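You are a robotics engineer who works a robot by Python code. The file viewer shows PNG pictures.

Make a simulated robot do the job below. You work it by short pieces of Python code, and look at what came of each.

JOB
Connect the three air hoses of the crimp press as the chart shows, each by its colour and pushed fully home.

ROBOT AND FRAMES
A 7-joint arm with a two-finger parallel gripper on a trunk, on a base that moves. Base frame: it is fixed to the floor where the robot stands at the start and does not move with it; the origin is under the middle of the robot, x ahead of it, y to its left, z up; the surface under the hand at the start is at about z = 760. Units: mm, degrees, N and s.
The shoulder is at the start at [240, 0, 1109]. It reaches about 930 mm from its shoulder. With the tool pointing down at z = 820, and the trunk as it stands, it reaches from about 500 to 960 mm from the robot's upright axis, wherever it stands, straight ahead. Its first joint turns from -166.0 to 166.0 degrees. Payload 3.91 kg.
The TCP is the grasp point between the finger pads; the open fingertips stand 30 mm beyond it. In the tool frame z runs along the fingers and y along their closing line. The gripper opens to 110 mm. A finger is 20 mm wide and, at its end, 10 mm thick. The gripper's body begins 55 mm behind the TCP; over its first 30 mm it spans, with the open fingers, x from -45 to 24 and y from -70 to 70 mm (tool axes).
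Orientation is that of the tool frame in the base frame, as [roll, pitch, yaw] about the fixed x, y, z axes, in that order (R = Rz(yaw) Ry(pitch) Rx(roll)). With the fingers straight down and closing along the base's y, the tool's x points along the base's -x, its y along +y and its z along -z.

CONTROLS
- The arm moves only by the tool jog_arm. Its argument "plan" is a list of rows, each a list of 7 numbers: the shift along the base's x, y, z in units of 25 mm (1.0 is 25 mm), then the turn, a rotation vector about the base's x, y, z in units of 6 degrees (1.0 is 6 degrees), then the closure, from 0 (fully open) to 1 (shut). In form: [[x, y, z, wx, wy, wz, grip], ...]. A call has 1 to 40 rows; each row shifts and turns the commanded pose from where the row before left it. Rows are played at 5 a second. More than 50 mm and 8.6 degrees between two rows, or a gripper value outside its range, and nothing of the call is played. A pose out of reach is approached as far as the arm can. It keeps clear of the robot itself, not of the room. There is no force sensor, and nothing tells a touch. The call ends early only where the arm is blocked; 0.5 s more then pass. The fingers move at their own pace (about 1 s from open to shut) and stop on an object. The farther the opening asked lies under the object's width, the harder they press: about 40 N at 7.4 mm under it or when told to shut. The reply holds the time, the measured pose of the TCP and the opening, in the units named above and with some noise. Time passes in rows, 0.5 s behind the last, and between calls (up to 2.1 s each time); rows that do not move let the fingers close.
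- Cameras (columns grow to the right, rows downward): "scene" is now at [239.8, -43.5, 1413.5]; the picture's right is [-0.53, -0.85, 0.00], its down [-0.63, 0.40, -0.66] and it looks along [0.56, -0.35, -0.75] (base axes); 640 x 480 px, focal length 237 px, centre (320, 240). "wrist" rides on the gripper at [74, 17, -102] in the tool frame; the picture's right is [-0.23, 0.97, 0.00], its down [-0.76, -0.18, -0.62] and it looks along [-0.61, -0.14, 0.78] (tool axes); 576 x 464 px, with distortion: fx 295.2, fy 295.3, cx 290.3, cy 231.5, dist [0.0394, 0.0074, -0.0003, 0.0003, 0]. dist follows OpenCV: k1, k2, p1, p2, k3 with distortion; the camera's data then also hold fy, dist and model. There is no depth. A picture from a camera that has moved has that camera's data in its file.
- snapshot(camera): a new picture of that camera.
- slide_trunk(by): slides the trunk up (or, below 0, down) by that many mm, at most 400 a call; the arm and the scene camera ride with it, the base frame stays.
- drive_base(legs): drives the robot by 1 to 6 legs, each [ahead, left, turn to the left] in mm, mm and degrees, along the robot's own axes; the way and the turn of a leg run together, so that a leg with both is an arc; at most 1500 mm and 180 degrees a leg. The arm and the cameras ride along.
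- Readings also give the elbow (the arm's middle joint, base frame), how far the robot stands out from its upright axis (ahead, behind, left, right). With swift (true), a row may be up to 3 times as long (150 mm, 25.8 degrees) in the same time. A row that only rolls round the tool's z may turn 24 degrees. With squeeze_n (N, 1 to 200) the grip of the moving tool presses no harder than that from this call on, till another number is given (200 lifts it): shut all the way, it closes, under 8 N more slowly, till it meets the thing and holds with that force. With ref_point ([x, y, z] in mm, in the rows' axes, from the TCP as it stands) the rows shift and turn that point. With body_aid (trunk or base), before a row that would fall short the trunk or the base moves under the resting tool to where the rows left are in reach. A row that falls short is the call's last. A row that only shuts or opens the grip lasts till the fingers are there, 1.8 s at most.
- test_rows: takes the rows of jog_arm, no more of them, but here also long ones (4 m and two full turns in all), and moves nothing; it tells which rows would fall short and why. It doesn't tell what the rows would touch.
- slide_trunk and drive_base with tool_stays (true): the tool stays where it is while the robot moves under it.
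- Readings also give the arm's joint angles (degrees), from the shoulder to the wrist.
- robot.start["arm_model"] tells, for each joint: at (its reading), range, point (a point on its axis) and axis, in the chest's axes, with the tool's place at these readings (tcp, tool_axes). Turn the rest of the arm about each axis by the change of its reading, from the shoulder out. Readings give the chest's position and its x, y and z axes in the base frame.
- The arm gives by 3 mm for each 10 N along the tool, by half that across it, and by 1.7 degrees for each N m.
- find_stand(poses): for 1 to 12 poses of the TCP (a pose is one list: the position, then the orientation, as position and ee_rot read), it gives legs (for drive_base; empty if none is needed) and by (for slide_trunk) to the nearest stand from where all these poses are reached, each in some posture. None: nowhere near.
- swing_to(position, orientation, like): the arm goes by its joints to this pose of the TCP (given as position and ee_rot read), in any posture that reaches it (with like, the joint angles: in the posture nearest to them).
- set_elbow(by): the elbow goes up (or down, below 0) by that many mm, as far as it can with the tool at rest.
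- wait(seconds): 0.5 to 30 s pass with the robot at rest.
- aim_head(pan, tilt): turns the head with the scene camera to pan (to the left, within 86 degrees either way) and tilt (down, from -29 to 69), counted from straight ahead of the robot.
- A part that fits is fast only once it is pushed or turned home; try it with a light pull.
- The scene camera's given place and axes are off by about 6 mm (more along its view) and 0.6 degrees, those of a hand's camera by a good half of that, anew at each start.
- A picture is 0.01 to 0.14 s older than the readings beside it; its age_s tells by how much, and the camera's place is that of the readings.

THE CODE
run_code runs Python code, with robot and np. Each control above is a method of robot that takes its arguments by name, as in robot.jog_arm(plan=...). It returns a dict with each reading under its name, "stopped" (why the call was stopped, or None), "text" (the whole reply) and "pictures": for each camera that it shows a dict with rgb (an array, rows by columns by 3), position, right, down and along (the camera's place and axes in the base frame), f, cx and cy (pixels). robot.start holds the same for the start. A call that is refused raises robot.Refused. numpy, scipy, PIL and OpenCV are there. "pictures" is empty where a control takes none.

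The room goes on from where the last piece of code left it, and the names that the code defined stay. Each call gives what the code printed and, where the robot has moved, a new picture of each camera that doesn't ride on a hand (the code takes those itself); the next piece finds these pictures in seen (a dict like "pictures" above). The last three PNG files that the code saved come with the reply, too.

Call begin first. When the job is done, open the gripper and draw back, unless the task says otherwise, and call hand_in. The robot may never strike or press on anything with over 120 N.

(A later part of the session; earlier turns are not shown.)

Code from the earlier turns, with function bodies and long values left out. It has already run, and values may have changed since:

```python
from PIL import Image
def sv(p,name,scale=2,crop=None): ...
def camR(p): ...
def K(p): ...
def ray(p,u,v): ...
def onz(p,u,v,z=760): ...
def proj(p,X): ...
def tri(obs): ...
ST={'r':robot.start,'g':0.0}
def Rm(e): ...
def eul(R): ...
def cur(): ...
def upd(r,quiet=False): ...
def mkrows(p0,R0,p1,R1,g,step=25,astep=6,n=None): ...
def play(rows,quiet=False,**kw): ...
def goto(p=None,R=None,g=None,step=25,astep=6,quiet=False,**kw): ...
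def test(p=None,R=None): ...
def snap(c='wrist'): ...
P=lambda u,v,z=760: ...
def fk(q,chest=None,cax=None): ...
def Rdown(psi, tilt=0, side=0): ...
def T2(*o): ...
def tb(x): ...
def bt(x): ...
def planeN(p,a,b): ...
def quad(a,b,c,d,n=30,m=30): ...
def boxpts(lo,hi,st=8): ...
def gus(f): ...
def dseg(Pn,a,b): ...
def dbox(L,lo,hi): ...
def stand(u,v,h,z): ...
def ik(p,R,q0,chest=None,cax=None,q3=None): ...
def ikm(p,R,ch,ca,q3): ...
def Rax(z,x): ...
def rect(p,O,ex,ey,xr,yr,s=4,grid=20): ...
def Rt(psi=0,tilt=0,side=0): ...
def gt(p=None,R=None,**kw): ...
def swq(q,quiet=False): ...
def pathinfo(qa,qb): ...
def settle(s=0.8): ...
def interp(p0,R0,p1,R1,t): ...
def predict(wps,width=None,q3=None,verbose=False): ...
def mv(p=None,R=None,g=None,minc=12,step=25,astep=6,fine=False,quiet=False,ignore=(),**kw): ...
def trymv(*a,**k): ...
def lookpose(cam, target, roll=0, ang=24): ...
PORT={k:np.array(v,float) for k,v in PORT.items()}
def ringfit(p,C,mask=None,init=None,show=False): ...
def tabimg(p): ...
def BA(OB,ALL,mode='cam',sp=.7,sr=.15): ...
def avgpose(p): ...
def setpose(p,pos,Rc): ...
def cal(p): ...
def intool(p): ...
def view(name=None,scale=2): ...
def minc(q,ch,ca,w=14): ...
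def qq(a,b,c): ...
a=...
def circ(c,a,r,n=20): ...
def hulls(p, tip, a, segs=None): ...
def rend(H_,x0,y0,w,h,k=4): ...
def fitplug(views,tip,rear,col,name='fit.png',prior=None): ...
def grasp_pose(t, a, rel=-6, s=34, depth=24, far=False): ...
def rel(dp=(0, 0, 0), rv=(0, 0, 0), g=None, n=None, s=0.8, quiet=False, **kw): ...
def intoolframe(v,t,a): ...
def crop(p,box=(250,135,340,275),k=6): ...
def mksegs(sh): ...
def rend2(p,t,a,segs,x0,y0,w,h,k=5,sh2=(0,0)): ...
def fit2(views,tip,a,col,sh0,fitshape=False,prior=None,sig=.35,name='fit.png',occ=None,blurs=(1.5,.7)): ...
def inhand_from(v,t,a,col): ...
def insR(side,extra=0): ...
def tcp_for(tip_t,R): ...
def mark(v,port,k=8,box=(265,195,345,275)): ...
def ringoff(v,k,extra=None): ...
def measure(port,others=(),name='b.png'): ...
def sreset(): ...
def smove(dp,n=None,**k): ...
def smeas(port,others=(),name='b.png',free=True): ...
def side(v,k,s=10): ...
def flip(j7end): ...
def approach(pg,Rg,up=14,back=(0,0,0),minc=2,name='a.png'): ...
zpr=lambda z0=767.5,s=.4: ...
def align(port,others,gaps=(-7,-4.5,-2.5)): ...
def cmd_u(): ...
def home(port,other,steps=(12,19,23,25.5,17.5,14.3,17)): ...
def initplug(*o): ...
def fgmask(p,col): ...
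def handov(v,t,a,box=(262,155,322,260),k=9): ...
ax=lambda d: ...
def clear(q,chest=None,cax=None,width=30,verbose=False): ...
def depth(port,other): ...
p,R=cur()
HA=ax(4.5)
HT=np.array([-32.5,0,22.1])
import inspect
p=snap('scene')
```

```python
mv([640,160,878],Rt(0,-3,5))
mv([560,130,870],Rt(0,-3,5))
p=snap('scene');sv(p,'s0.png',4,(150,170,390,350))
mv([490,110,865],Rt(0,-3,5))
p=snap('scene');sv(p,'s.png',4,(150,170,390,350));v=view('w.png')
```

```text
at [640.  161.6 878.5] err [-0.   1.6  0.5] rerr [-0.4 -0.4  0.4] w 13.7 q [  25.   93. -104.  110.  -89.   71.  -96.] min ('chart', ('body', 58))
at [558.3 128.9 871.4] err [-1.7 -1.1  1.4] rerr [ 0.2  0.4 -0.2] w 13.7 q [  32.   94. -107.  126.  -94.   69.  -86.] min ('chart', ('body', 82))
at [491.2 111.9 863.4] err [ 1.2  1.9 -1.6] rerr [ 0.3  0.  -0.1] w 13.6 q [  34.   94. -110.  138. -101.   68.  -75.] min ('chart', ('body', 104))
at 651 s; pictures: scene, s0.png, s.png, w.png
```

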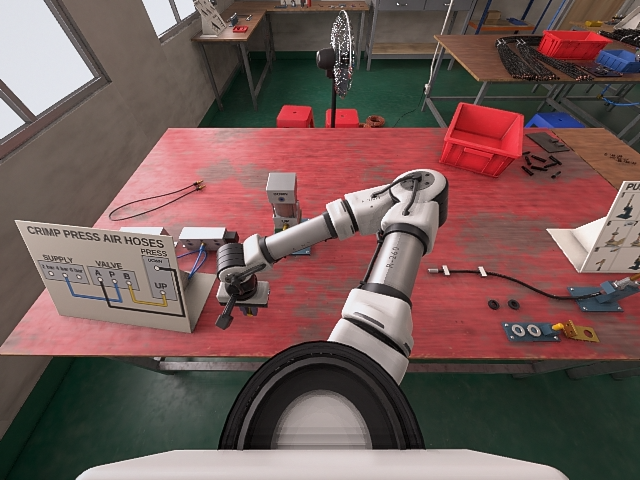

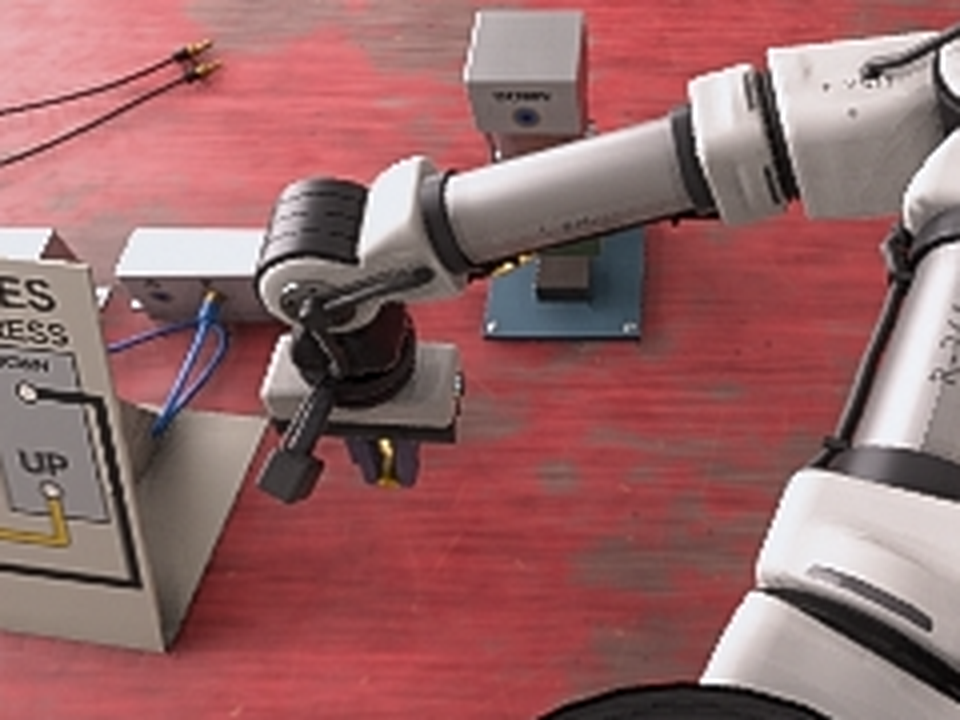

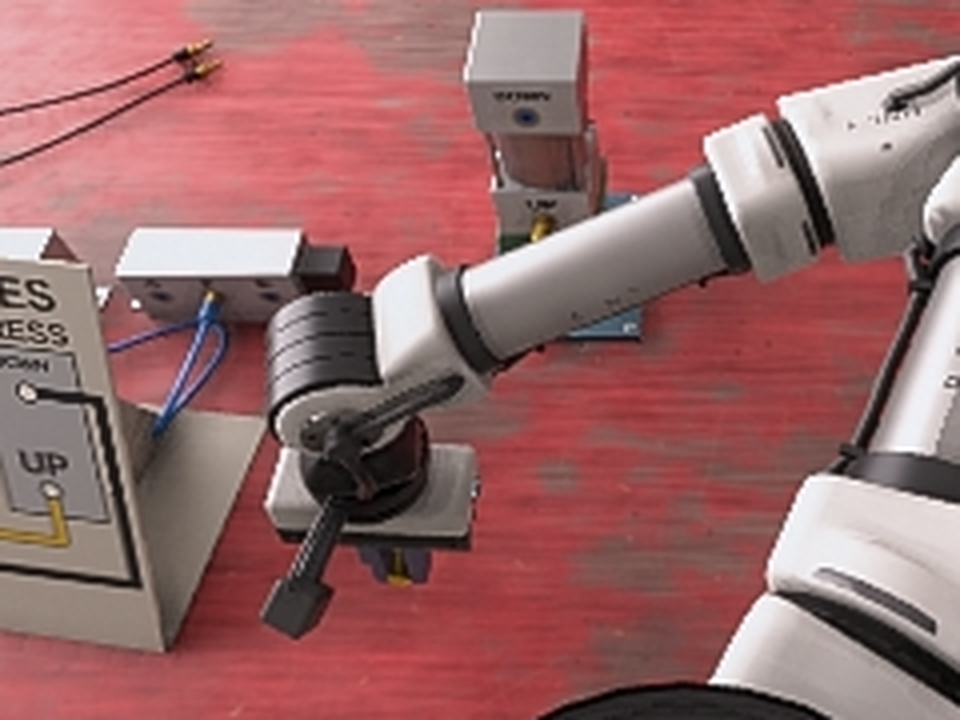

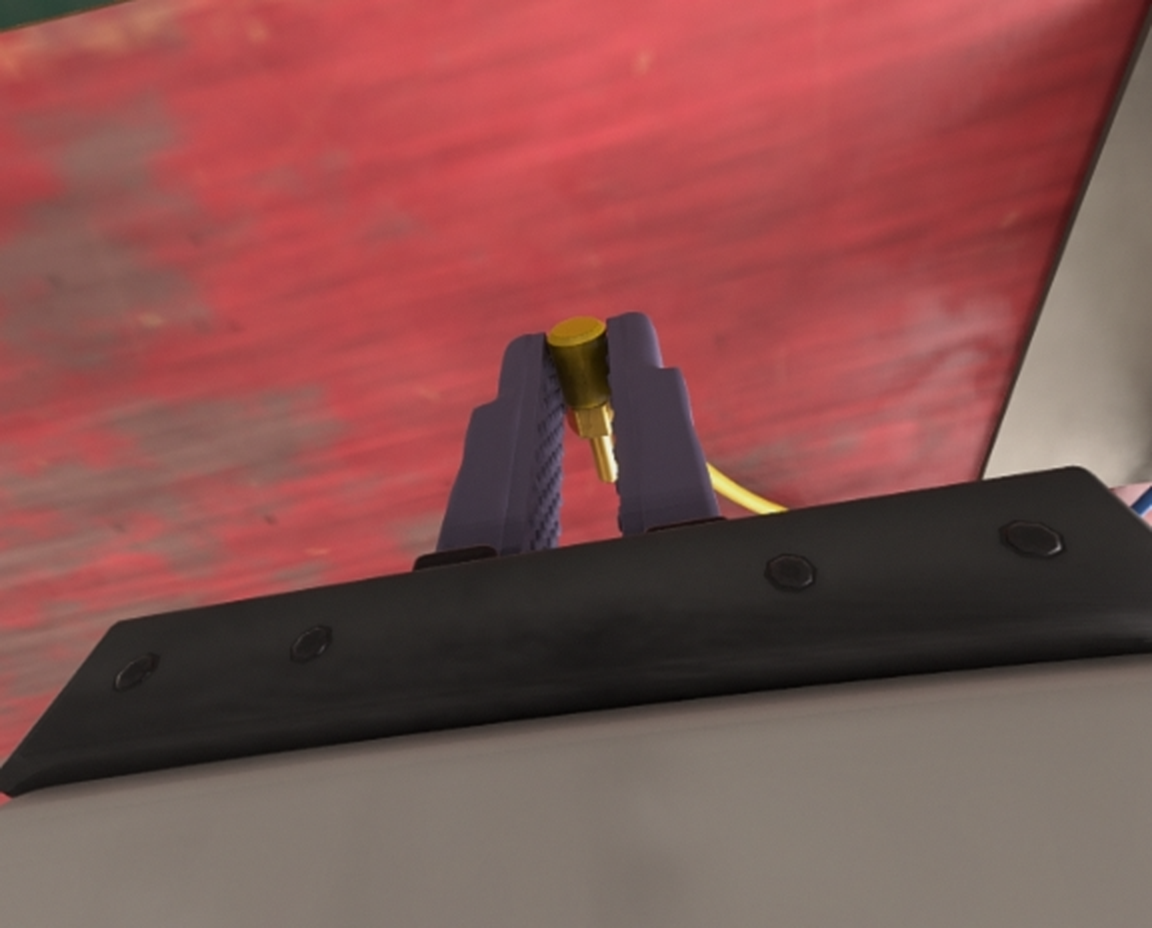

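```python
mv([530,90,960],Rt(0,-3,5))
p=snap('scene');sv(p,'s0.png',4,(150,170,390,350))
mv([530,-30,980],Rt(0,-3,5))
p=snap('scene');sv(p,'s.png',4,(180,170,420,350));v=view('w.png')
```

```text
at [530.3  89.2 961.1] err [ 0.3 -0.8  1.1] rerr [-0.3  0.   0.4] w 13.6 q [ 41. 101. -95. 136. -84.  74. -86.] min ('chart', ('body', 124))
at [531.6 -29.3 978.4] err [ 1.6  0.7 -1.6] rerr [-0.  -0.2 -0.2] w 13.6 q [  66.  102.  -90.  142.  -79.   77. -104.] min ('press', ('body', 162))
at 656 s; pictures: scene, s0.png, s.png, w.png
```

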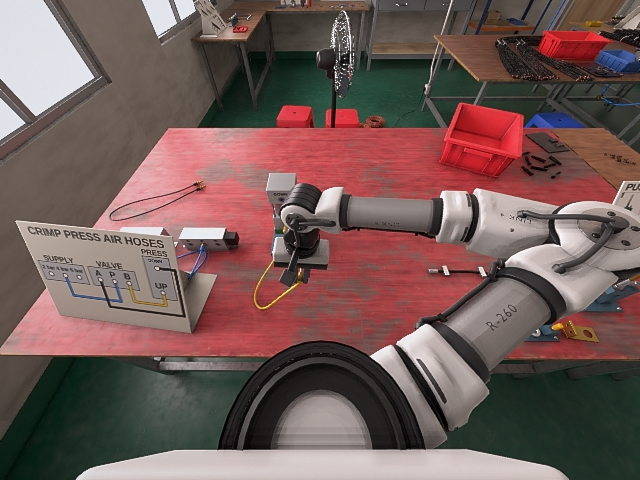

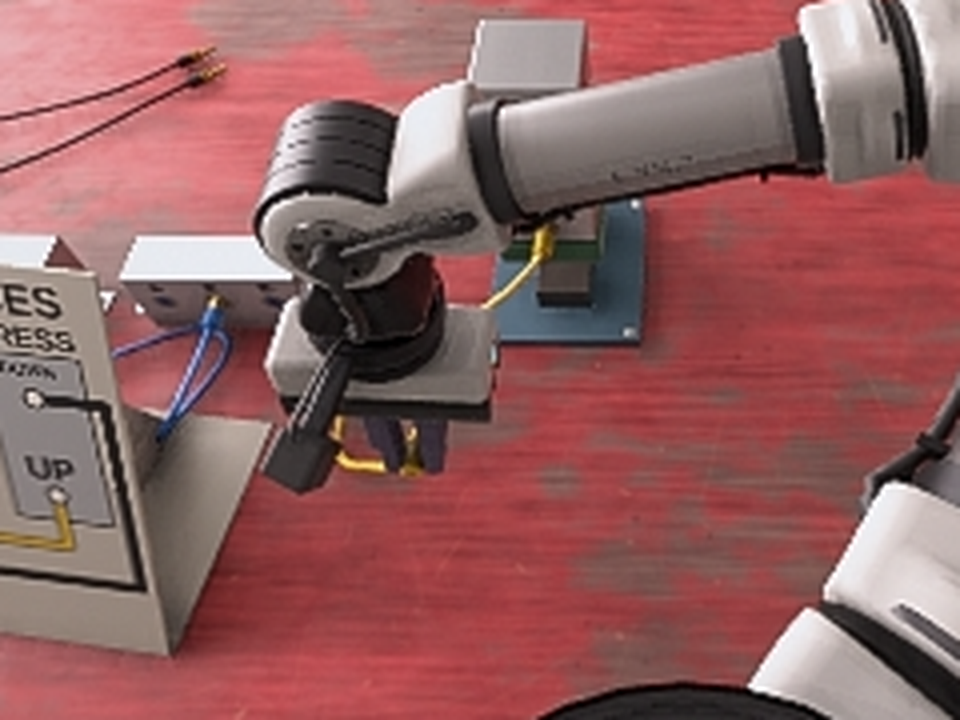

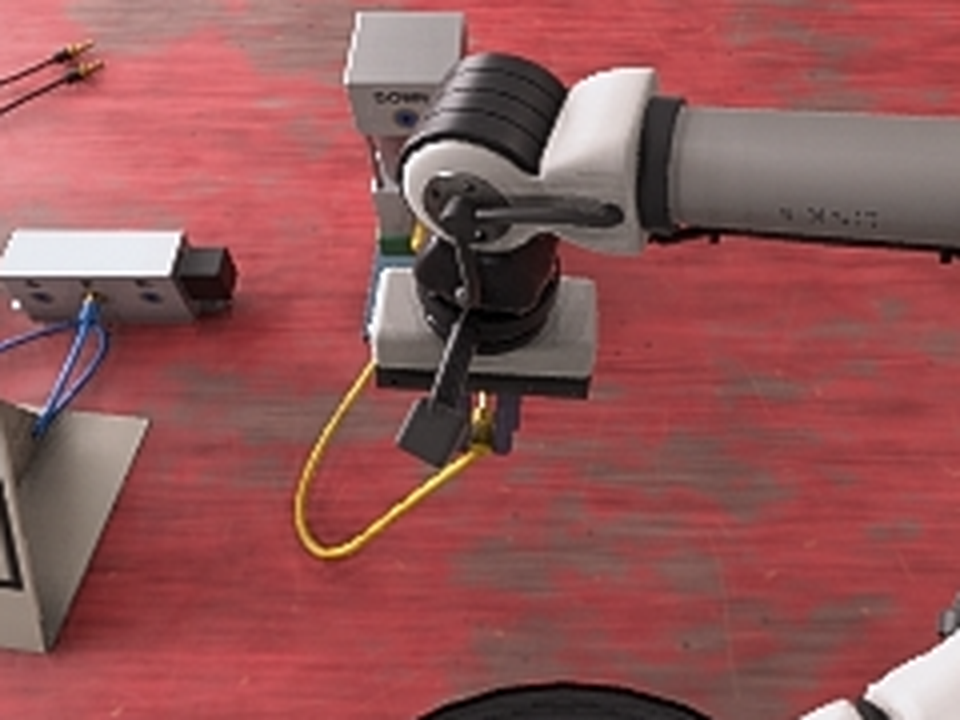

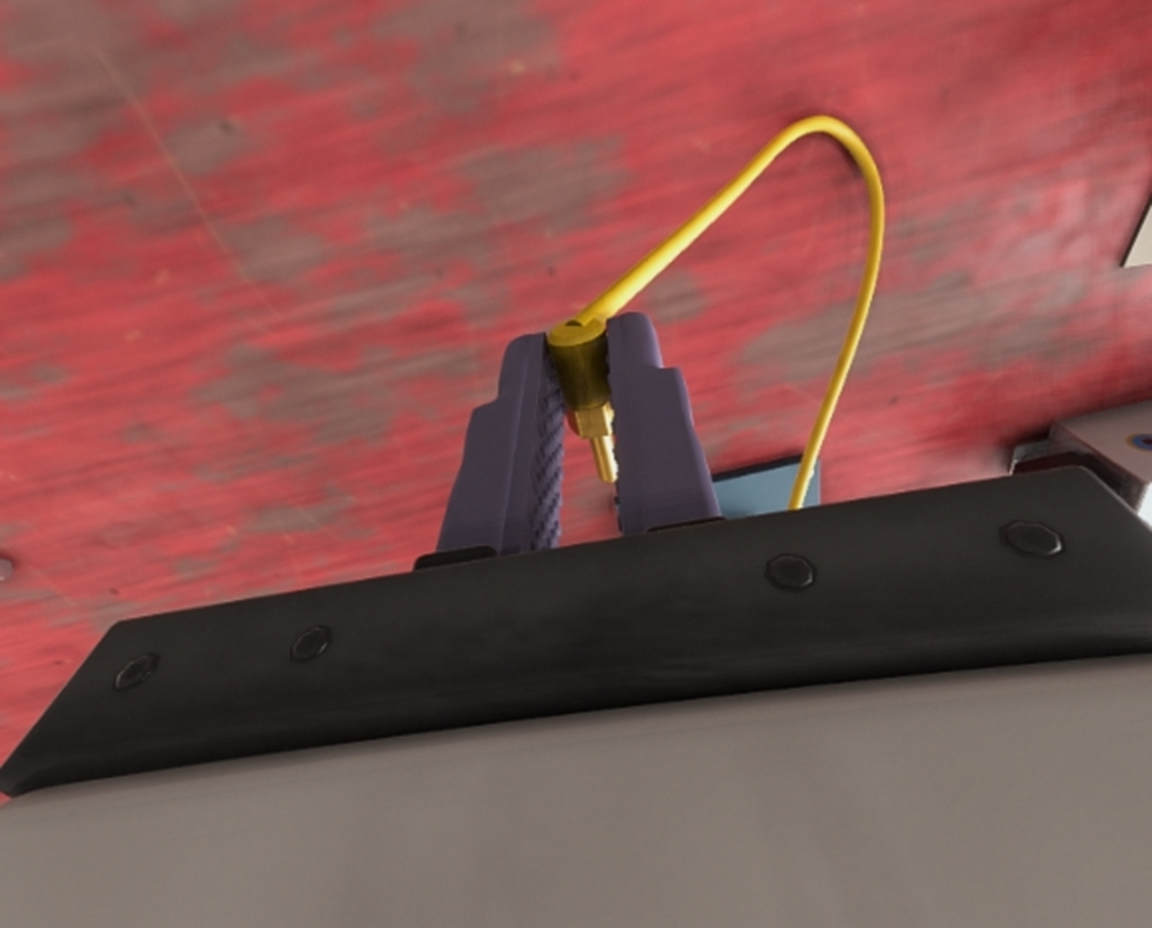

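```python
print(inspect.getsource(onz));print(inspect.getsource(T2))
b=tb(onz(p,261.5,308.5,764));print(b)
b2=tb(T2((p,523,617),(v,822,122)));print(b2)
a,R=cur();rear=tb(a+R@(HT-HA*44));print(rear,np.linalg.norm(rear-b))
```

```text
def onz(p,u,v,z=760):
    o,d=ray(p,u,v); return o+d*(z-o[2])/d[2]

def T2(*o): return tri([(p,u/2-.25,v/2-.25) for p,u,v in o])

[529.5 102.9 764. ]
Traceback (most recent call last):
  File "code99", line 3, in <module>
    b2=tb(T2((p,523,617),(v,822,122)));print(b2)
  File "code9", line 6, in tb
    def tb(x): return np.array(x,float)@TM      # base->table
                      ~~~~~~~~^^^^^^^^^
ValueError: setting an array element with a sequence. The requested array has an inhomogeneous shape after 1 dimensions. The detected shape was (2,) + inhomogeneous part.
at 656 s; pictures: none, as the robot has not moved
```

```python
print(T2((p,523,617),(v,822,122)))
a,R=cur();rear=tb(a+R@(HT-HA*44));print(rear,np.linalg.norm(rear-b),rear-tb(a))
path=[(530,40,1015),(545,110,1030),(590,170,1015),(650,205,975),(690,215,930)]
for pp in path:
    pp=np.array(pp,float)
    w,e,q=predict([(bt(pp),Rt(0,-3,5))])
    print(pp,np.linalg.norm(pp+rear-tb(a)-b).round(),min(w.items(),key=lambda x:x[1][1]),round(e,1),q.round())
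```

```text
(array([ 518.5, -122.9,  781.9]), [[-0.1, -0.1], [-0.5, -0.2]])
[607.  -27.5 956.1] 244.7852599831279 [ 75.4   1.8 -22.3]
[ 530.   40. 1015.] 249.0 ('press', ('body', 163)) 0.0 [  54.  120.  -90.  139.  -65.   64. -100.]
[ 545.  110. 1030.] 260.0 ('chart', ('body', 119)) 0.0 [ 40. 118. -90. 131. -65.  67. -93.]
[ 590.  170. 1015.] 275.0 ('chart', ('body', 61)) 0.0 [ 28. 105. -90. 118. -74.  78. -90.]
[650. 205. 975.] 291.0 ('chart', ('body', 26)) 0.0 [ 20.  93. -90. 105. -84.  85. -95.]
[690. 215. 930.] 299.0 ('chart', ('cam', 21)) 0.0 [  17.   85.  -90.   96.  -91.   86. -101.]
at 656 s; pictures: none, as the robot has not moved
```

```python
for pp in [(530,40,1008),(535,110,1018),(560,160,1003)]:
    mv(pp,Rt(0,-3,5))
p=snap('scene');sv(p,'s0.png',4,(150,170,390,350));v=view('w0.png')
mv((600,180,960),Rt(0,-3,5))
v=view('w.png')
```

```text
at [ 528.8   39.7 1010.3] err [-1.2 -0.3  2.3] rerr [-0.  -0.2 -0.2] w 13.6 q [ 53. 104. -85. 139. -74.  77. -94.] min ('press', ('body', 167))
at [ 534.8  112.8 1020.2] err [-0.2  2.8  2.2] rerr [-0.1  0.1  0.1] w 13.6 q [ 39. 106. -86. 133. -73.  77. -87.] min ('chart', ('body', 115))
at [ 558.8  158.6 1002. ] err [-1.2 -1.4 -1. ] rerr [-0.1  0.   0.1] w 13.6 q [ 30. 105. -91. 125. -75.  76. -86.] min ('chart', ('body', 62))
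at [602.  179.2 957.6] err [ 2.  -0.8 -2.4] rerr [-0.2  0.   0.1] w 13.6 q [ 25. 101. -97. 116. -80.  74. -90.] min ('chart', ('body', 29))
at 663 s; pictures: scene, s0.png, w0.png, w.png
```

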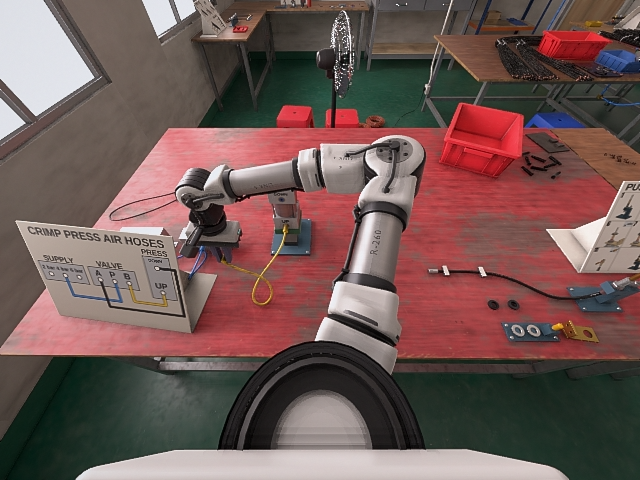

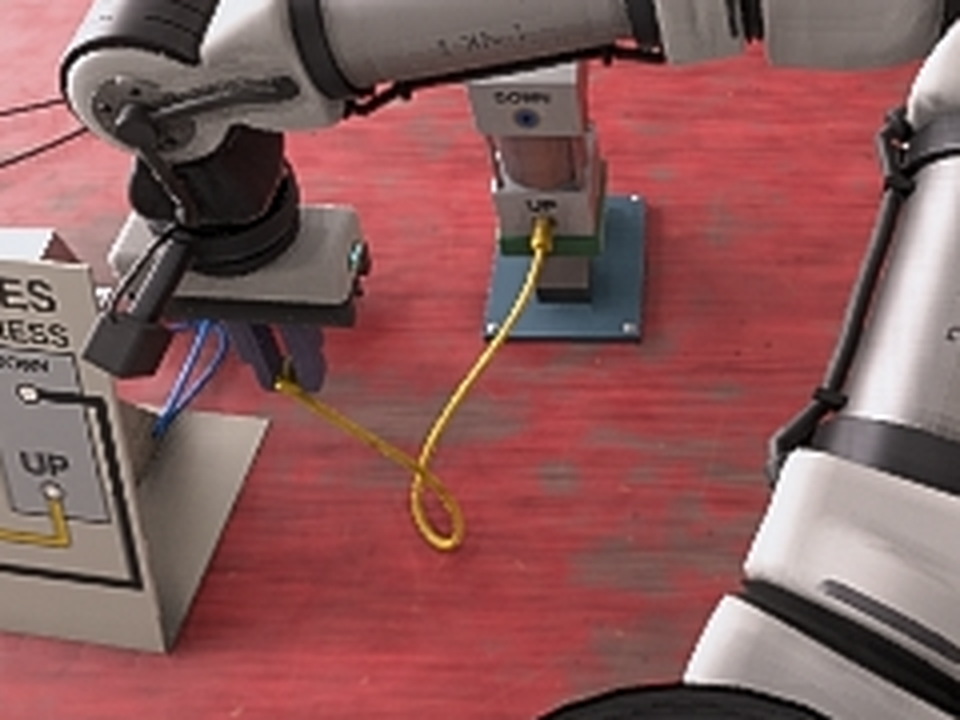

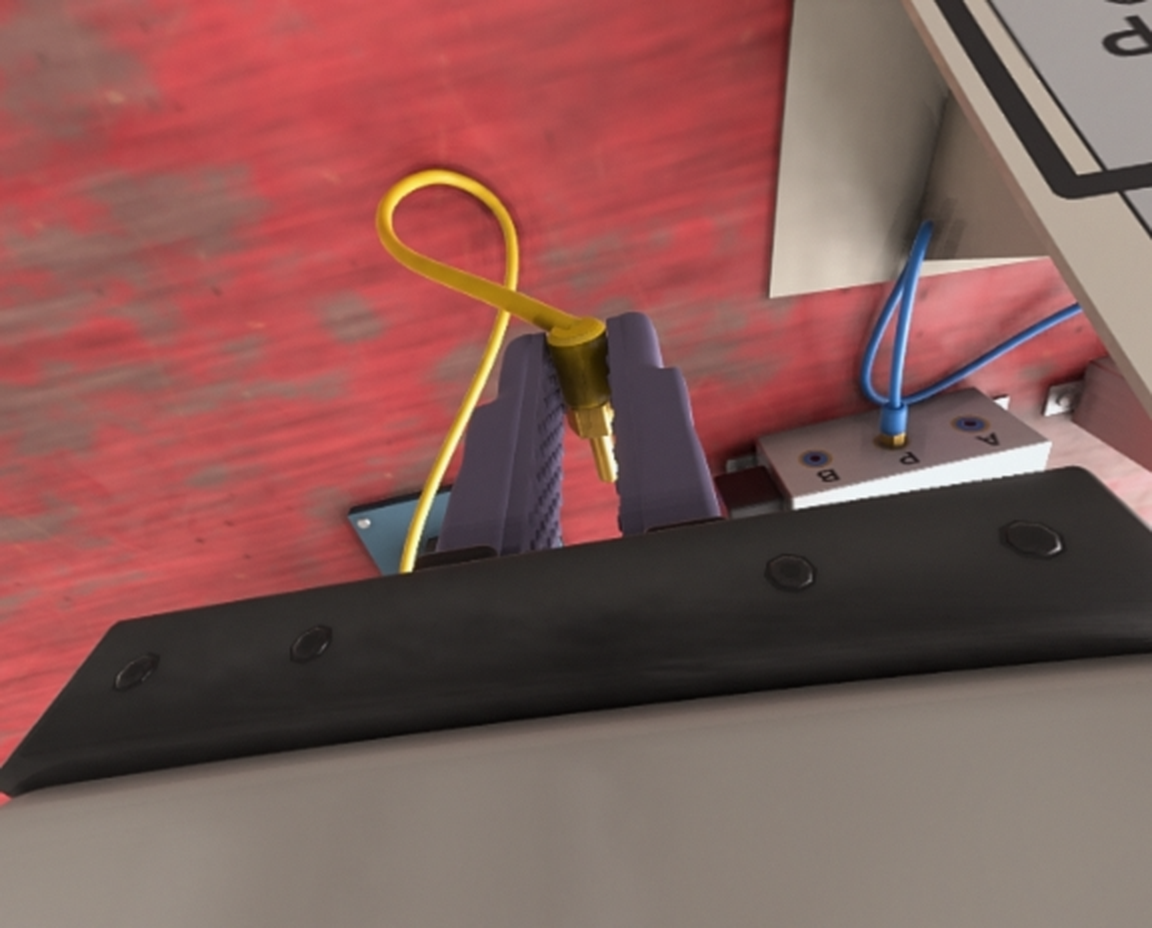

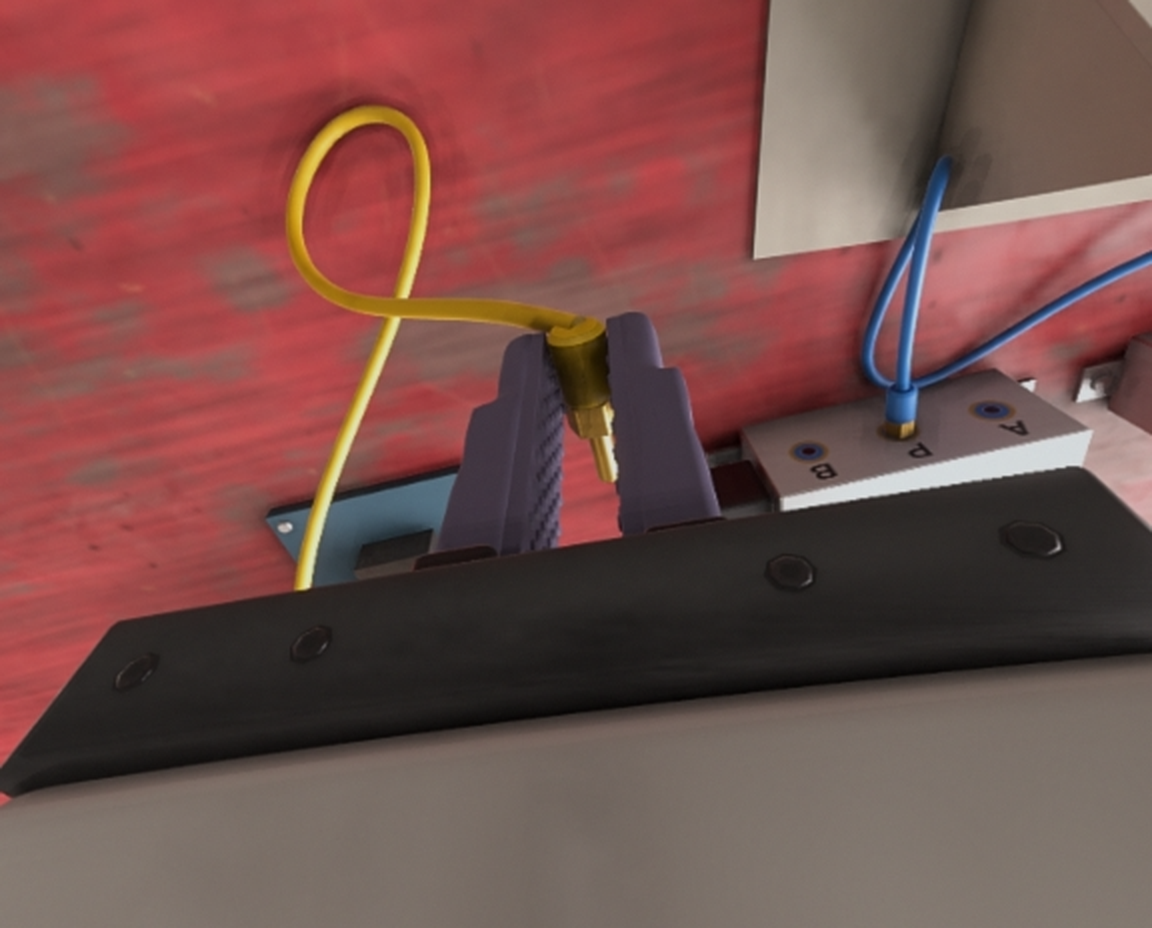

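```python
mv((560,150,1020),Rt(0,-3,5))
mv((545,150,1090),Rt(0,-3,5))
p=snap('scene');sv(p,'s0.png',4,(150,170,390,350));v=view('w0.png')
```

```text
at [ 557.6  149.3 1021.4] err [-2.4 -0.7  1.4] rerr [ 0.4  0.1 -0.4] w 13.6 q [ 32. 106. -88. 126. -73.  77. -86.] min ('chart', ('body', 81))
at [ 547.1  151.  1090.7] err [2.1 1.  0.7] rerr [-0.  -0.1  0. ] w 13.6 q [ 32. 108. -77. 124. -66.  85. -86.] min ('chart', ('fing', 120))
at 668 s; pictures: scene, s0.png, w0.png
```

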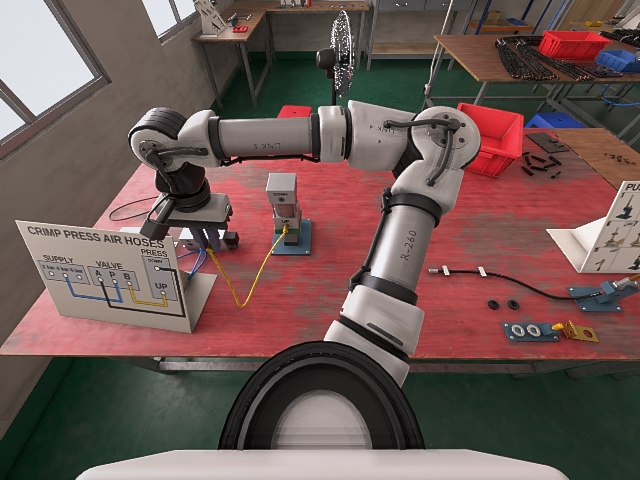

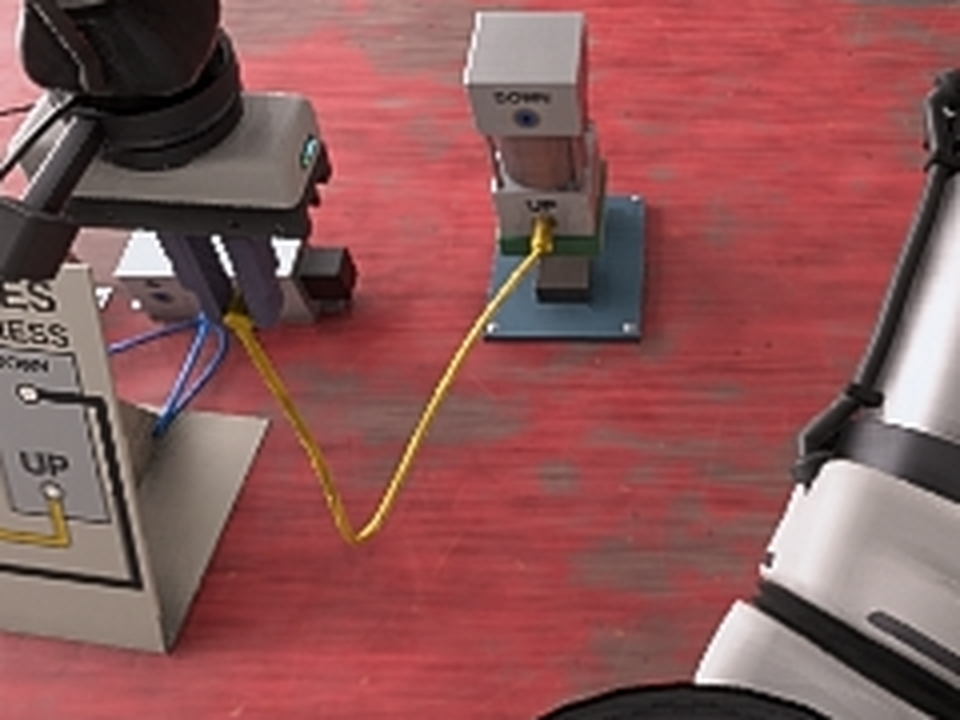

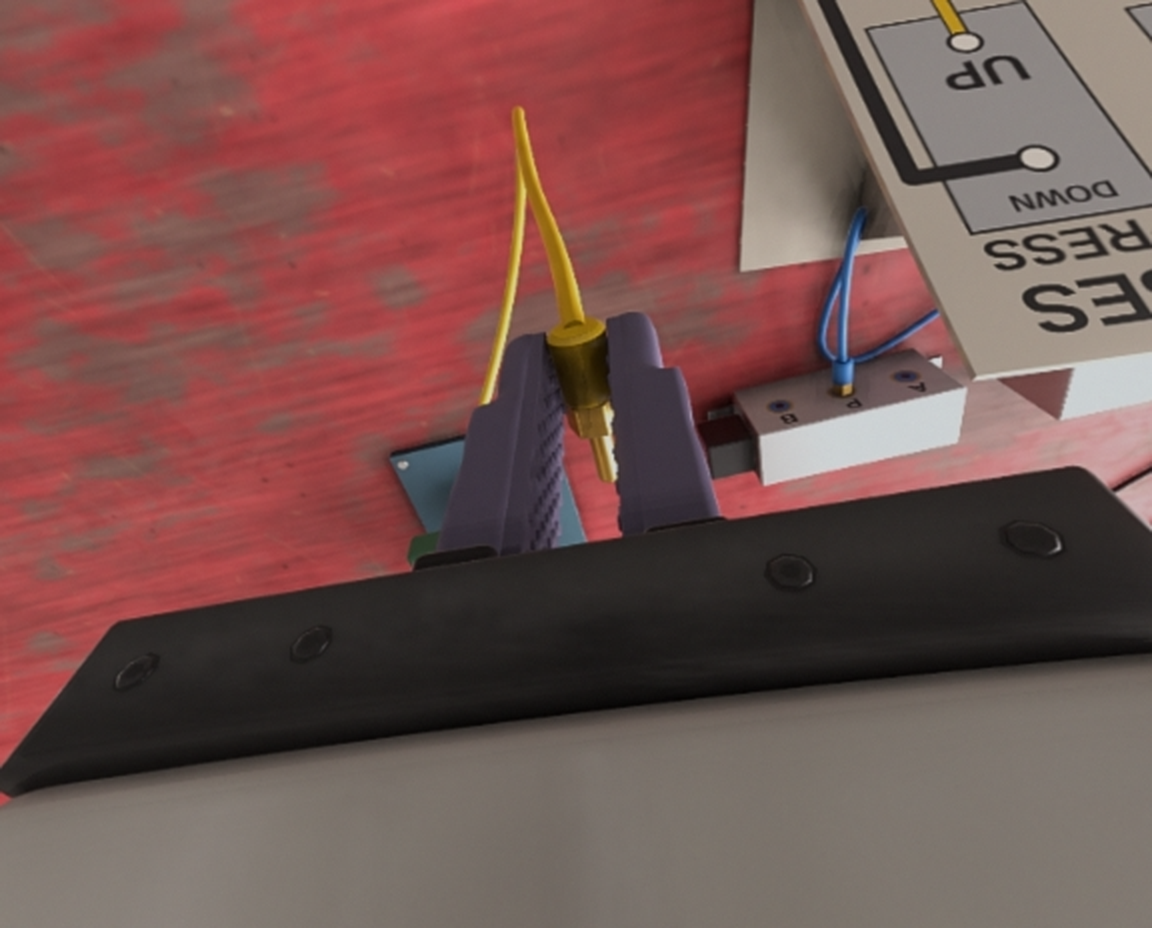

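```python
mv((545,160,1045),Rt(0,-3,5))
mv((585,180,1005),Rt(0,-3,5))
v=view('w0.png')
mv((650,200,950),Rt(0,-3,5))
mv((690,215,890),Rt(0,-3,5))
p=snap('scene');sv(p,'s0.png',4,(150,170,390,350));v=view('w.png')
```

```text
at [ 542.8  160.4 1044. ] err [-2.2  0.4 -1. ] rerr [-0.  -0.1  0. ] w 13.6 q [ 30. 105. -84. 126. -71.  81. -84.] min ('chart', ('body', 95))
at [ 584.4  176.6 1005.6] err [-0.6 -3.4  0.6] rerr [-0.  -0.1  0.1] w 13.6 q [ 26. 102. -90. 119. -76.  79. -88.] min ('chart', ('body', 49))
at [654.2 201.6 948.5] err [ 4.2  1.6 -1.5] rerr [-0.1 -0.1  0.1] w 13.6 q [ 20.  97. -97. 104. -82.  77. -97.] min ('chart', ('body', 28))
at [685.2 212.1 892.8] err [-4.8 -2.9  2.8] rerr [ 0.2  0.3 -0.4] w 13.6 q [  17.   92. -101.   96.  -85.   74. -101.] min ('chart', ('cam', 26))
at 676 s; pictures: scene, w0.png, s0.png, w.png
```

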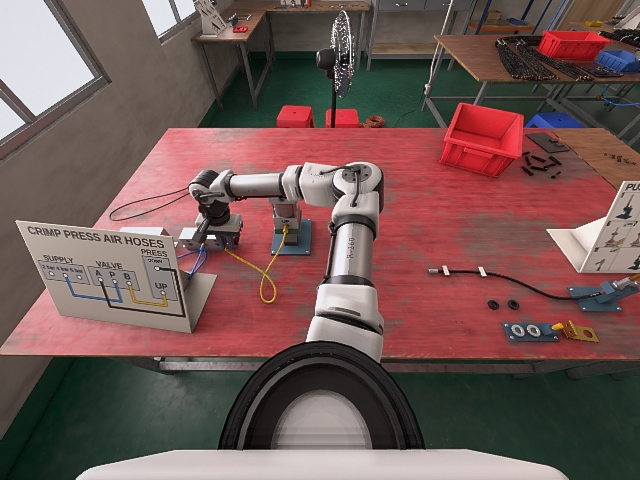

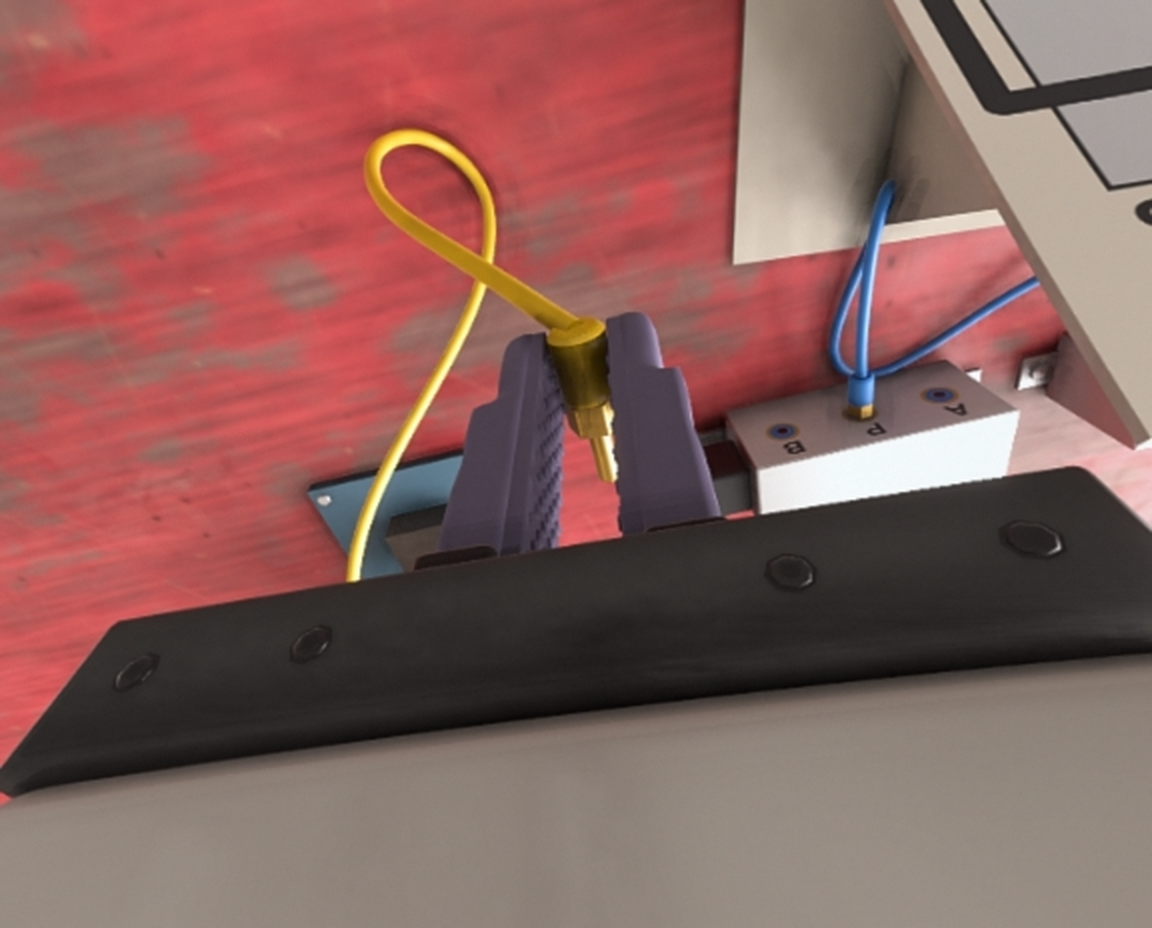

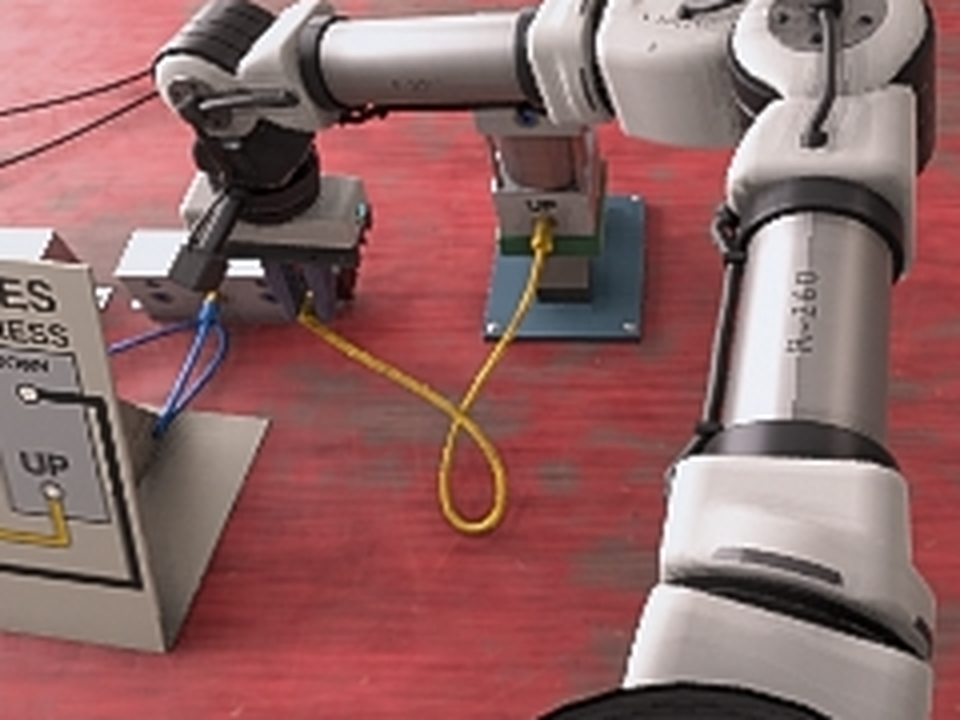

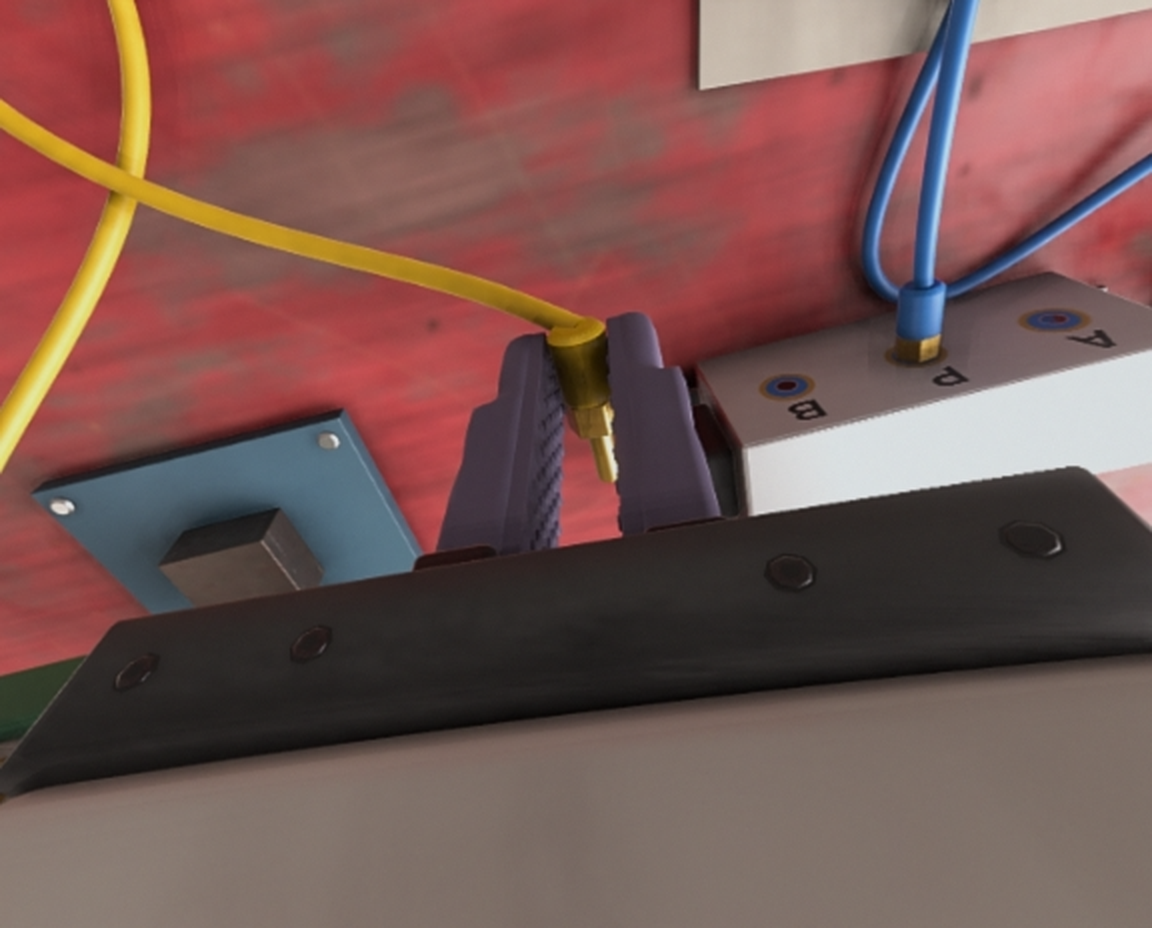

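```python
for s_ in (0,5,10):
    Ri=insR(s_,0)
    for d in (-10,25):
        pp=tcp_for(PORT['B']+[d,0,0],Ri)
        w,e,q=predict([(bt([700,250,850]),Ri),(bt(pp),Ri)])
        print(s_,d,pp,w,round(e,1),q.round())
```

```text
0 -10 [703.8 286.9 824.1] {'chart': ('cam', 3), 'press': ('fore', 39), 'valve': ('plug', 10), 'supply': ('body', 131), 'table': ('body', 108)} 0.0 [   0.   83. -101.   74.  -90.   78. -105.]
0 25 [738.8 286.9 824.1] {'chart': ('cam', 3), 'press': ('fore', 32), 'valve': ('plug', -6), 'supply': ('body', 130), 'table': ('body', 108)} 0.0 [  -2.   83. -101.   65.  -87.   78. -112.]
5 -10 [703.8 284.7 824. ] {'chart': ('cam', 9), 'press': ('fore', 32), 'valve': ('plug', 10), 'supply': ('body', 139), 'table': ('body', 102)} 0.0 [   4.   83. -101.   78.  -89.   74. -106.]
5 25 [738.8 284.7 824. ] {'chart': ('cam', 9), 'press': ('fore', 22), 'valve': ('plug', -6), 'supply': ('body', 139), 'table': ('body', 102)} 0.0 [   1.   83. -101.   69.  -87.   74. -112.]
10 -10 [703.8 282.6 823.7] {'chart': ('cam', 15), 'press': ('fore', 26), 'valve': ('plug', 10), 'supply': ('body', 148), 'table': ('body', 95)} 0.0 [   7.   82. -101.   81.  -89.   69. -107.]
10 25 [738.8 282.6 823.7] {'chart': ('cam', 15), 'press': ('fore', 12), 'valve': ('plug', -6), 'supply': ('body', 148), 'table': ('body', 95)} 0.0 [   4.   82. -101.   72.  -86.   69. -113.]
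at 676 s; pictures: none, as the robot has not moved
```

```python
Ri=insR(5,0)
print(ST['r']['elbow'] if 'elbow' in ST['r'] else ST['r'].keys())
for path in ([(695,215,835)],[(695,215,835),(700,250,826)],[(695,215,835),(700,250,826),tcp_for(PORT['B']+[-10,0,0],Ri)]):
    w,e,q=predict([(bt(np.array(x,float)),Ri) for x in path]);print(w,q.round())
q=ST['r']['joint angles'];print(clear(q))
```

```text
[487.1, -377.8, 1165.2]
{'chart': ('cam', 27), 'press': ('fore', 21), 'valve': ('plug', 26), 'supply': ('body', 209), 'table': ('body', 113)} [  15.   83. -101.   90.  -91.   75. -105.]
{'chart': ('cam', 24), 'press': ('fore', 21), 'valve': ('plug', 16), 'supply': ('body', 173), 'table': ('body', 104)} [  10.   82. -101.   84.  -91.   74. -105.]
{'chart': ('cam', 24), 'press': ('fore', 21), 'valve': ('plug', 10), 'supply': ('body', 139), 'table': ('body', 102)} [   4.   83. -101.   78.  -89.   74. -106.]
{'chart': ('cam', 26), 'press': ('fore', 58), 'valve': ('plug', 59), 'supply': ('body', 237), 'table': ('body', 170)}
at 676 s; pictures: none, as the robot has not moved
```

```python
r=robot.set_elbow(by=70);upd(r);r=settle();print(r['elbow'],np.round(r['joint angles']),clear(r['joint angles']))
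Ri=insR(5,0)
path=[(695,215,835),(700,250,826),tcp_for(PORT['B']+[-10,0,0],Ri),tcp_for(PORT['B']+[25,0,0],Ri)]
print(predict([(bt(np.array(x,float)),Ri) for x in path]))
mv(path[0],Ri);mv(path[1],Ri)
v=view('w.png');Image.fromarray(handov(v,HT,HA)).save('a.png')
```

```text
t 676.9 pos [712.3, -85.7, 892.9] rot [174.8, -3.3, 155.8] w 13.6 stop None
   q [13.0, 103.8, -113.4, 95.9, -72.6, 61.6, -103.8] elbow [494.7, -352.7, 1236.0]
[494.7, -352.7, 1236.0] [  13.  104. -113.   96.  -73.   62. -104.] {'chart': ('cam', 26), 'press': ('body', 64), 'valve': ('plug', 60), 'supply': ('body', 237), 'table': ('body', 171)}
({'chart': ('cam', 24), 'press': ('fore', 31), 'valve': ('plug', -6), 'supply': ('body', 139), 'table': ('body', 102)}, np.float64(3.3621849740954576e-12), array([  -1.3,   90.7, -113.4,   69.1,  -73.9,   65.6, -113.7]))
at [697.5 215.6 835.2] err [2.5 0.6 0.2] rerr [-0.1 -0.2  0.1] w 13.6 q [  10.   98. -117.   90.  -75.   60. -107.] min ('valve', ('plug', 23))
at [699.2 250.9 825.4] err [-0.8  0.9 -0.6] rerr [-0.1  0.5  0.1] w 13.6 q [   5.   95. -116.   84.  -74.   61. -107.] min ('valve', ('plug', 16))
at 681 s; pictures: scene, w.png, a.png
```

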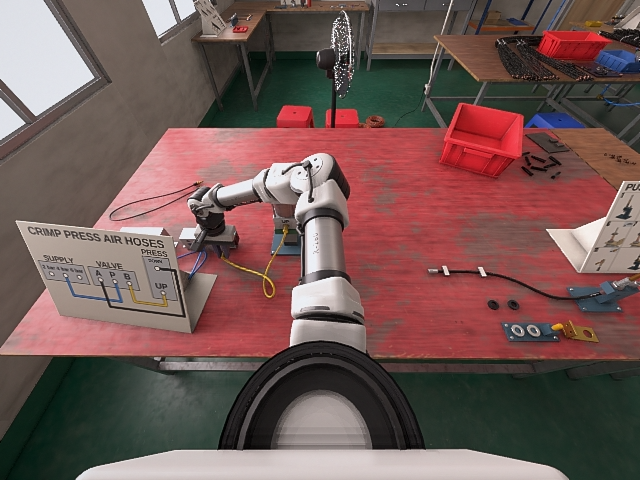

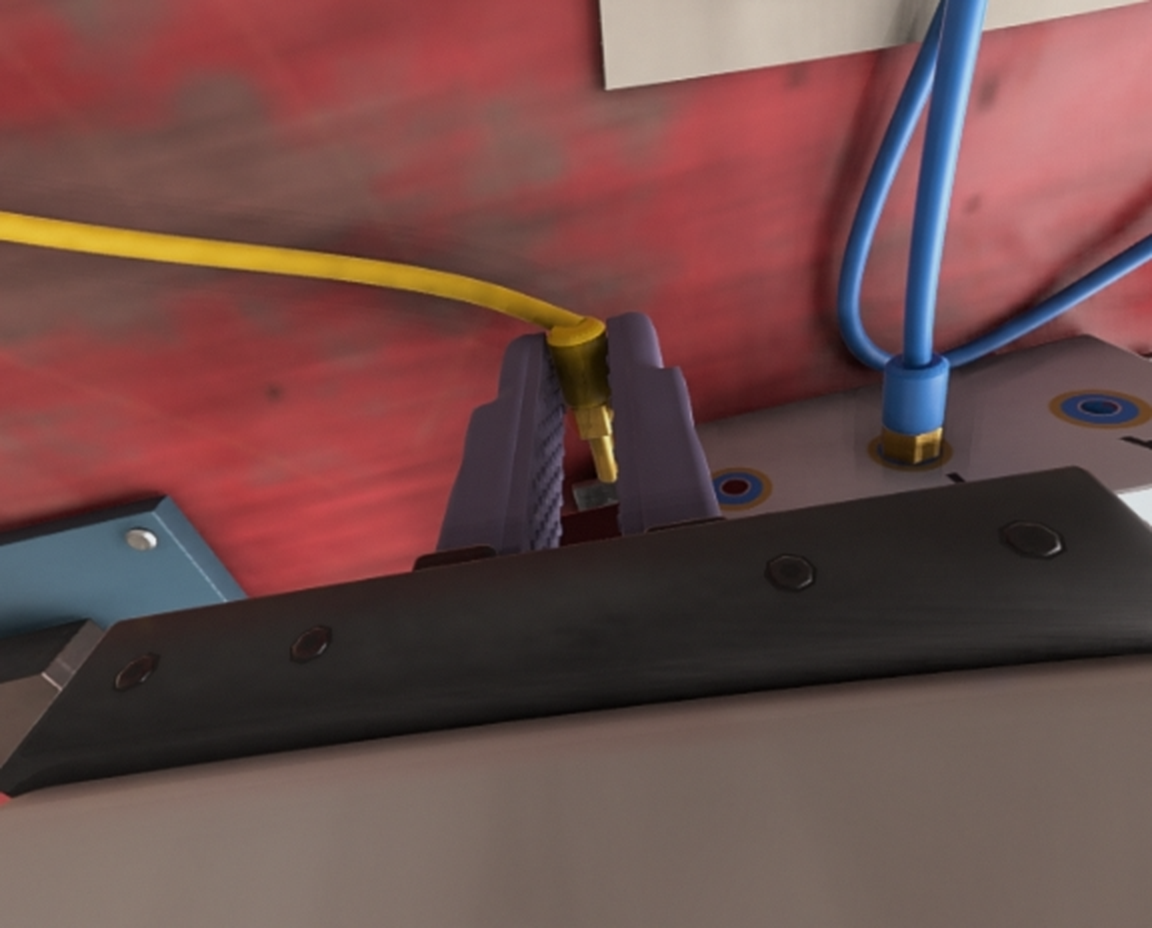

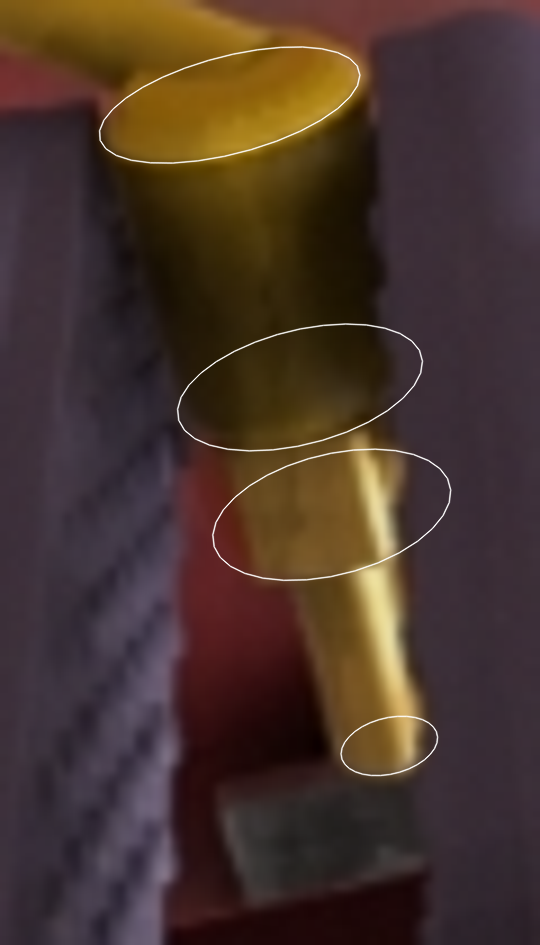

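```python
mv(tcp_for(PORT['B']+[-10,0,0],Ri),Ri,minc=6)
f=align('B',('A',))
v=view('w.png')
```

```text
at [703.  283.9 825.1] err [-0.9 -0.9  1.1] rerr [ 0.4 -0.1  0.1] w 13.6 q [   1.   94. -116.   78.  -74.   62. -108.] min ('valve', ('plug', 10))
  ring B [-0.5 -1.5] 0.05 0.35
  ring A [ 0.8 -1.4] 0.12 1.0
tip-port by pose [-10.8  -0.8   0.4] by picture [-10.8  -1.    1.8] dir [0.1 0. ]
  commanded [-10.8  -0.8   0.4] FUSED [-10.1  -1.    1. ]
  ring B [-0.3 -0.6] 0.08 0.47
  ring A [ 0.1 -0.5] 0.16 1.0
tip-port by pose [-5.1  1.3 -3. ] by picture [-5.1  1.5 -2.5] dir [0.1 0.1]
  commanded [-6.4  0.8 -1.8] FUSED [-5.9  1.5 -1.5]
  ring B [-0.8 -0.1] 0.04 0.34
  ring A [-0.3 -0.1] 0.16 1.0
tip-port by pose [-4.8 -0.3  0. ] by picture [-4.8  0.2  0.1] dir [0.1 0. ]
  commanded [-4.9 -0.6 -0.2] FUSED [-4.7  0.2 -0.1]
  ring B [-0.2  0.3] 0.03 0.33
  ring A [0.5 0.2] 0.15 1.0
tip-port by pose [-2.1  0.2  0.5] by picture [-2.1 -0.   0.2] dir [ 0.1 -0. ]
  commanded [-2.6 -0.5  0. ] FUSED [-2.1 -0.   0.3]
at 688 s; pictures: scene, b.png, w.png
```

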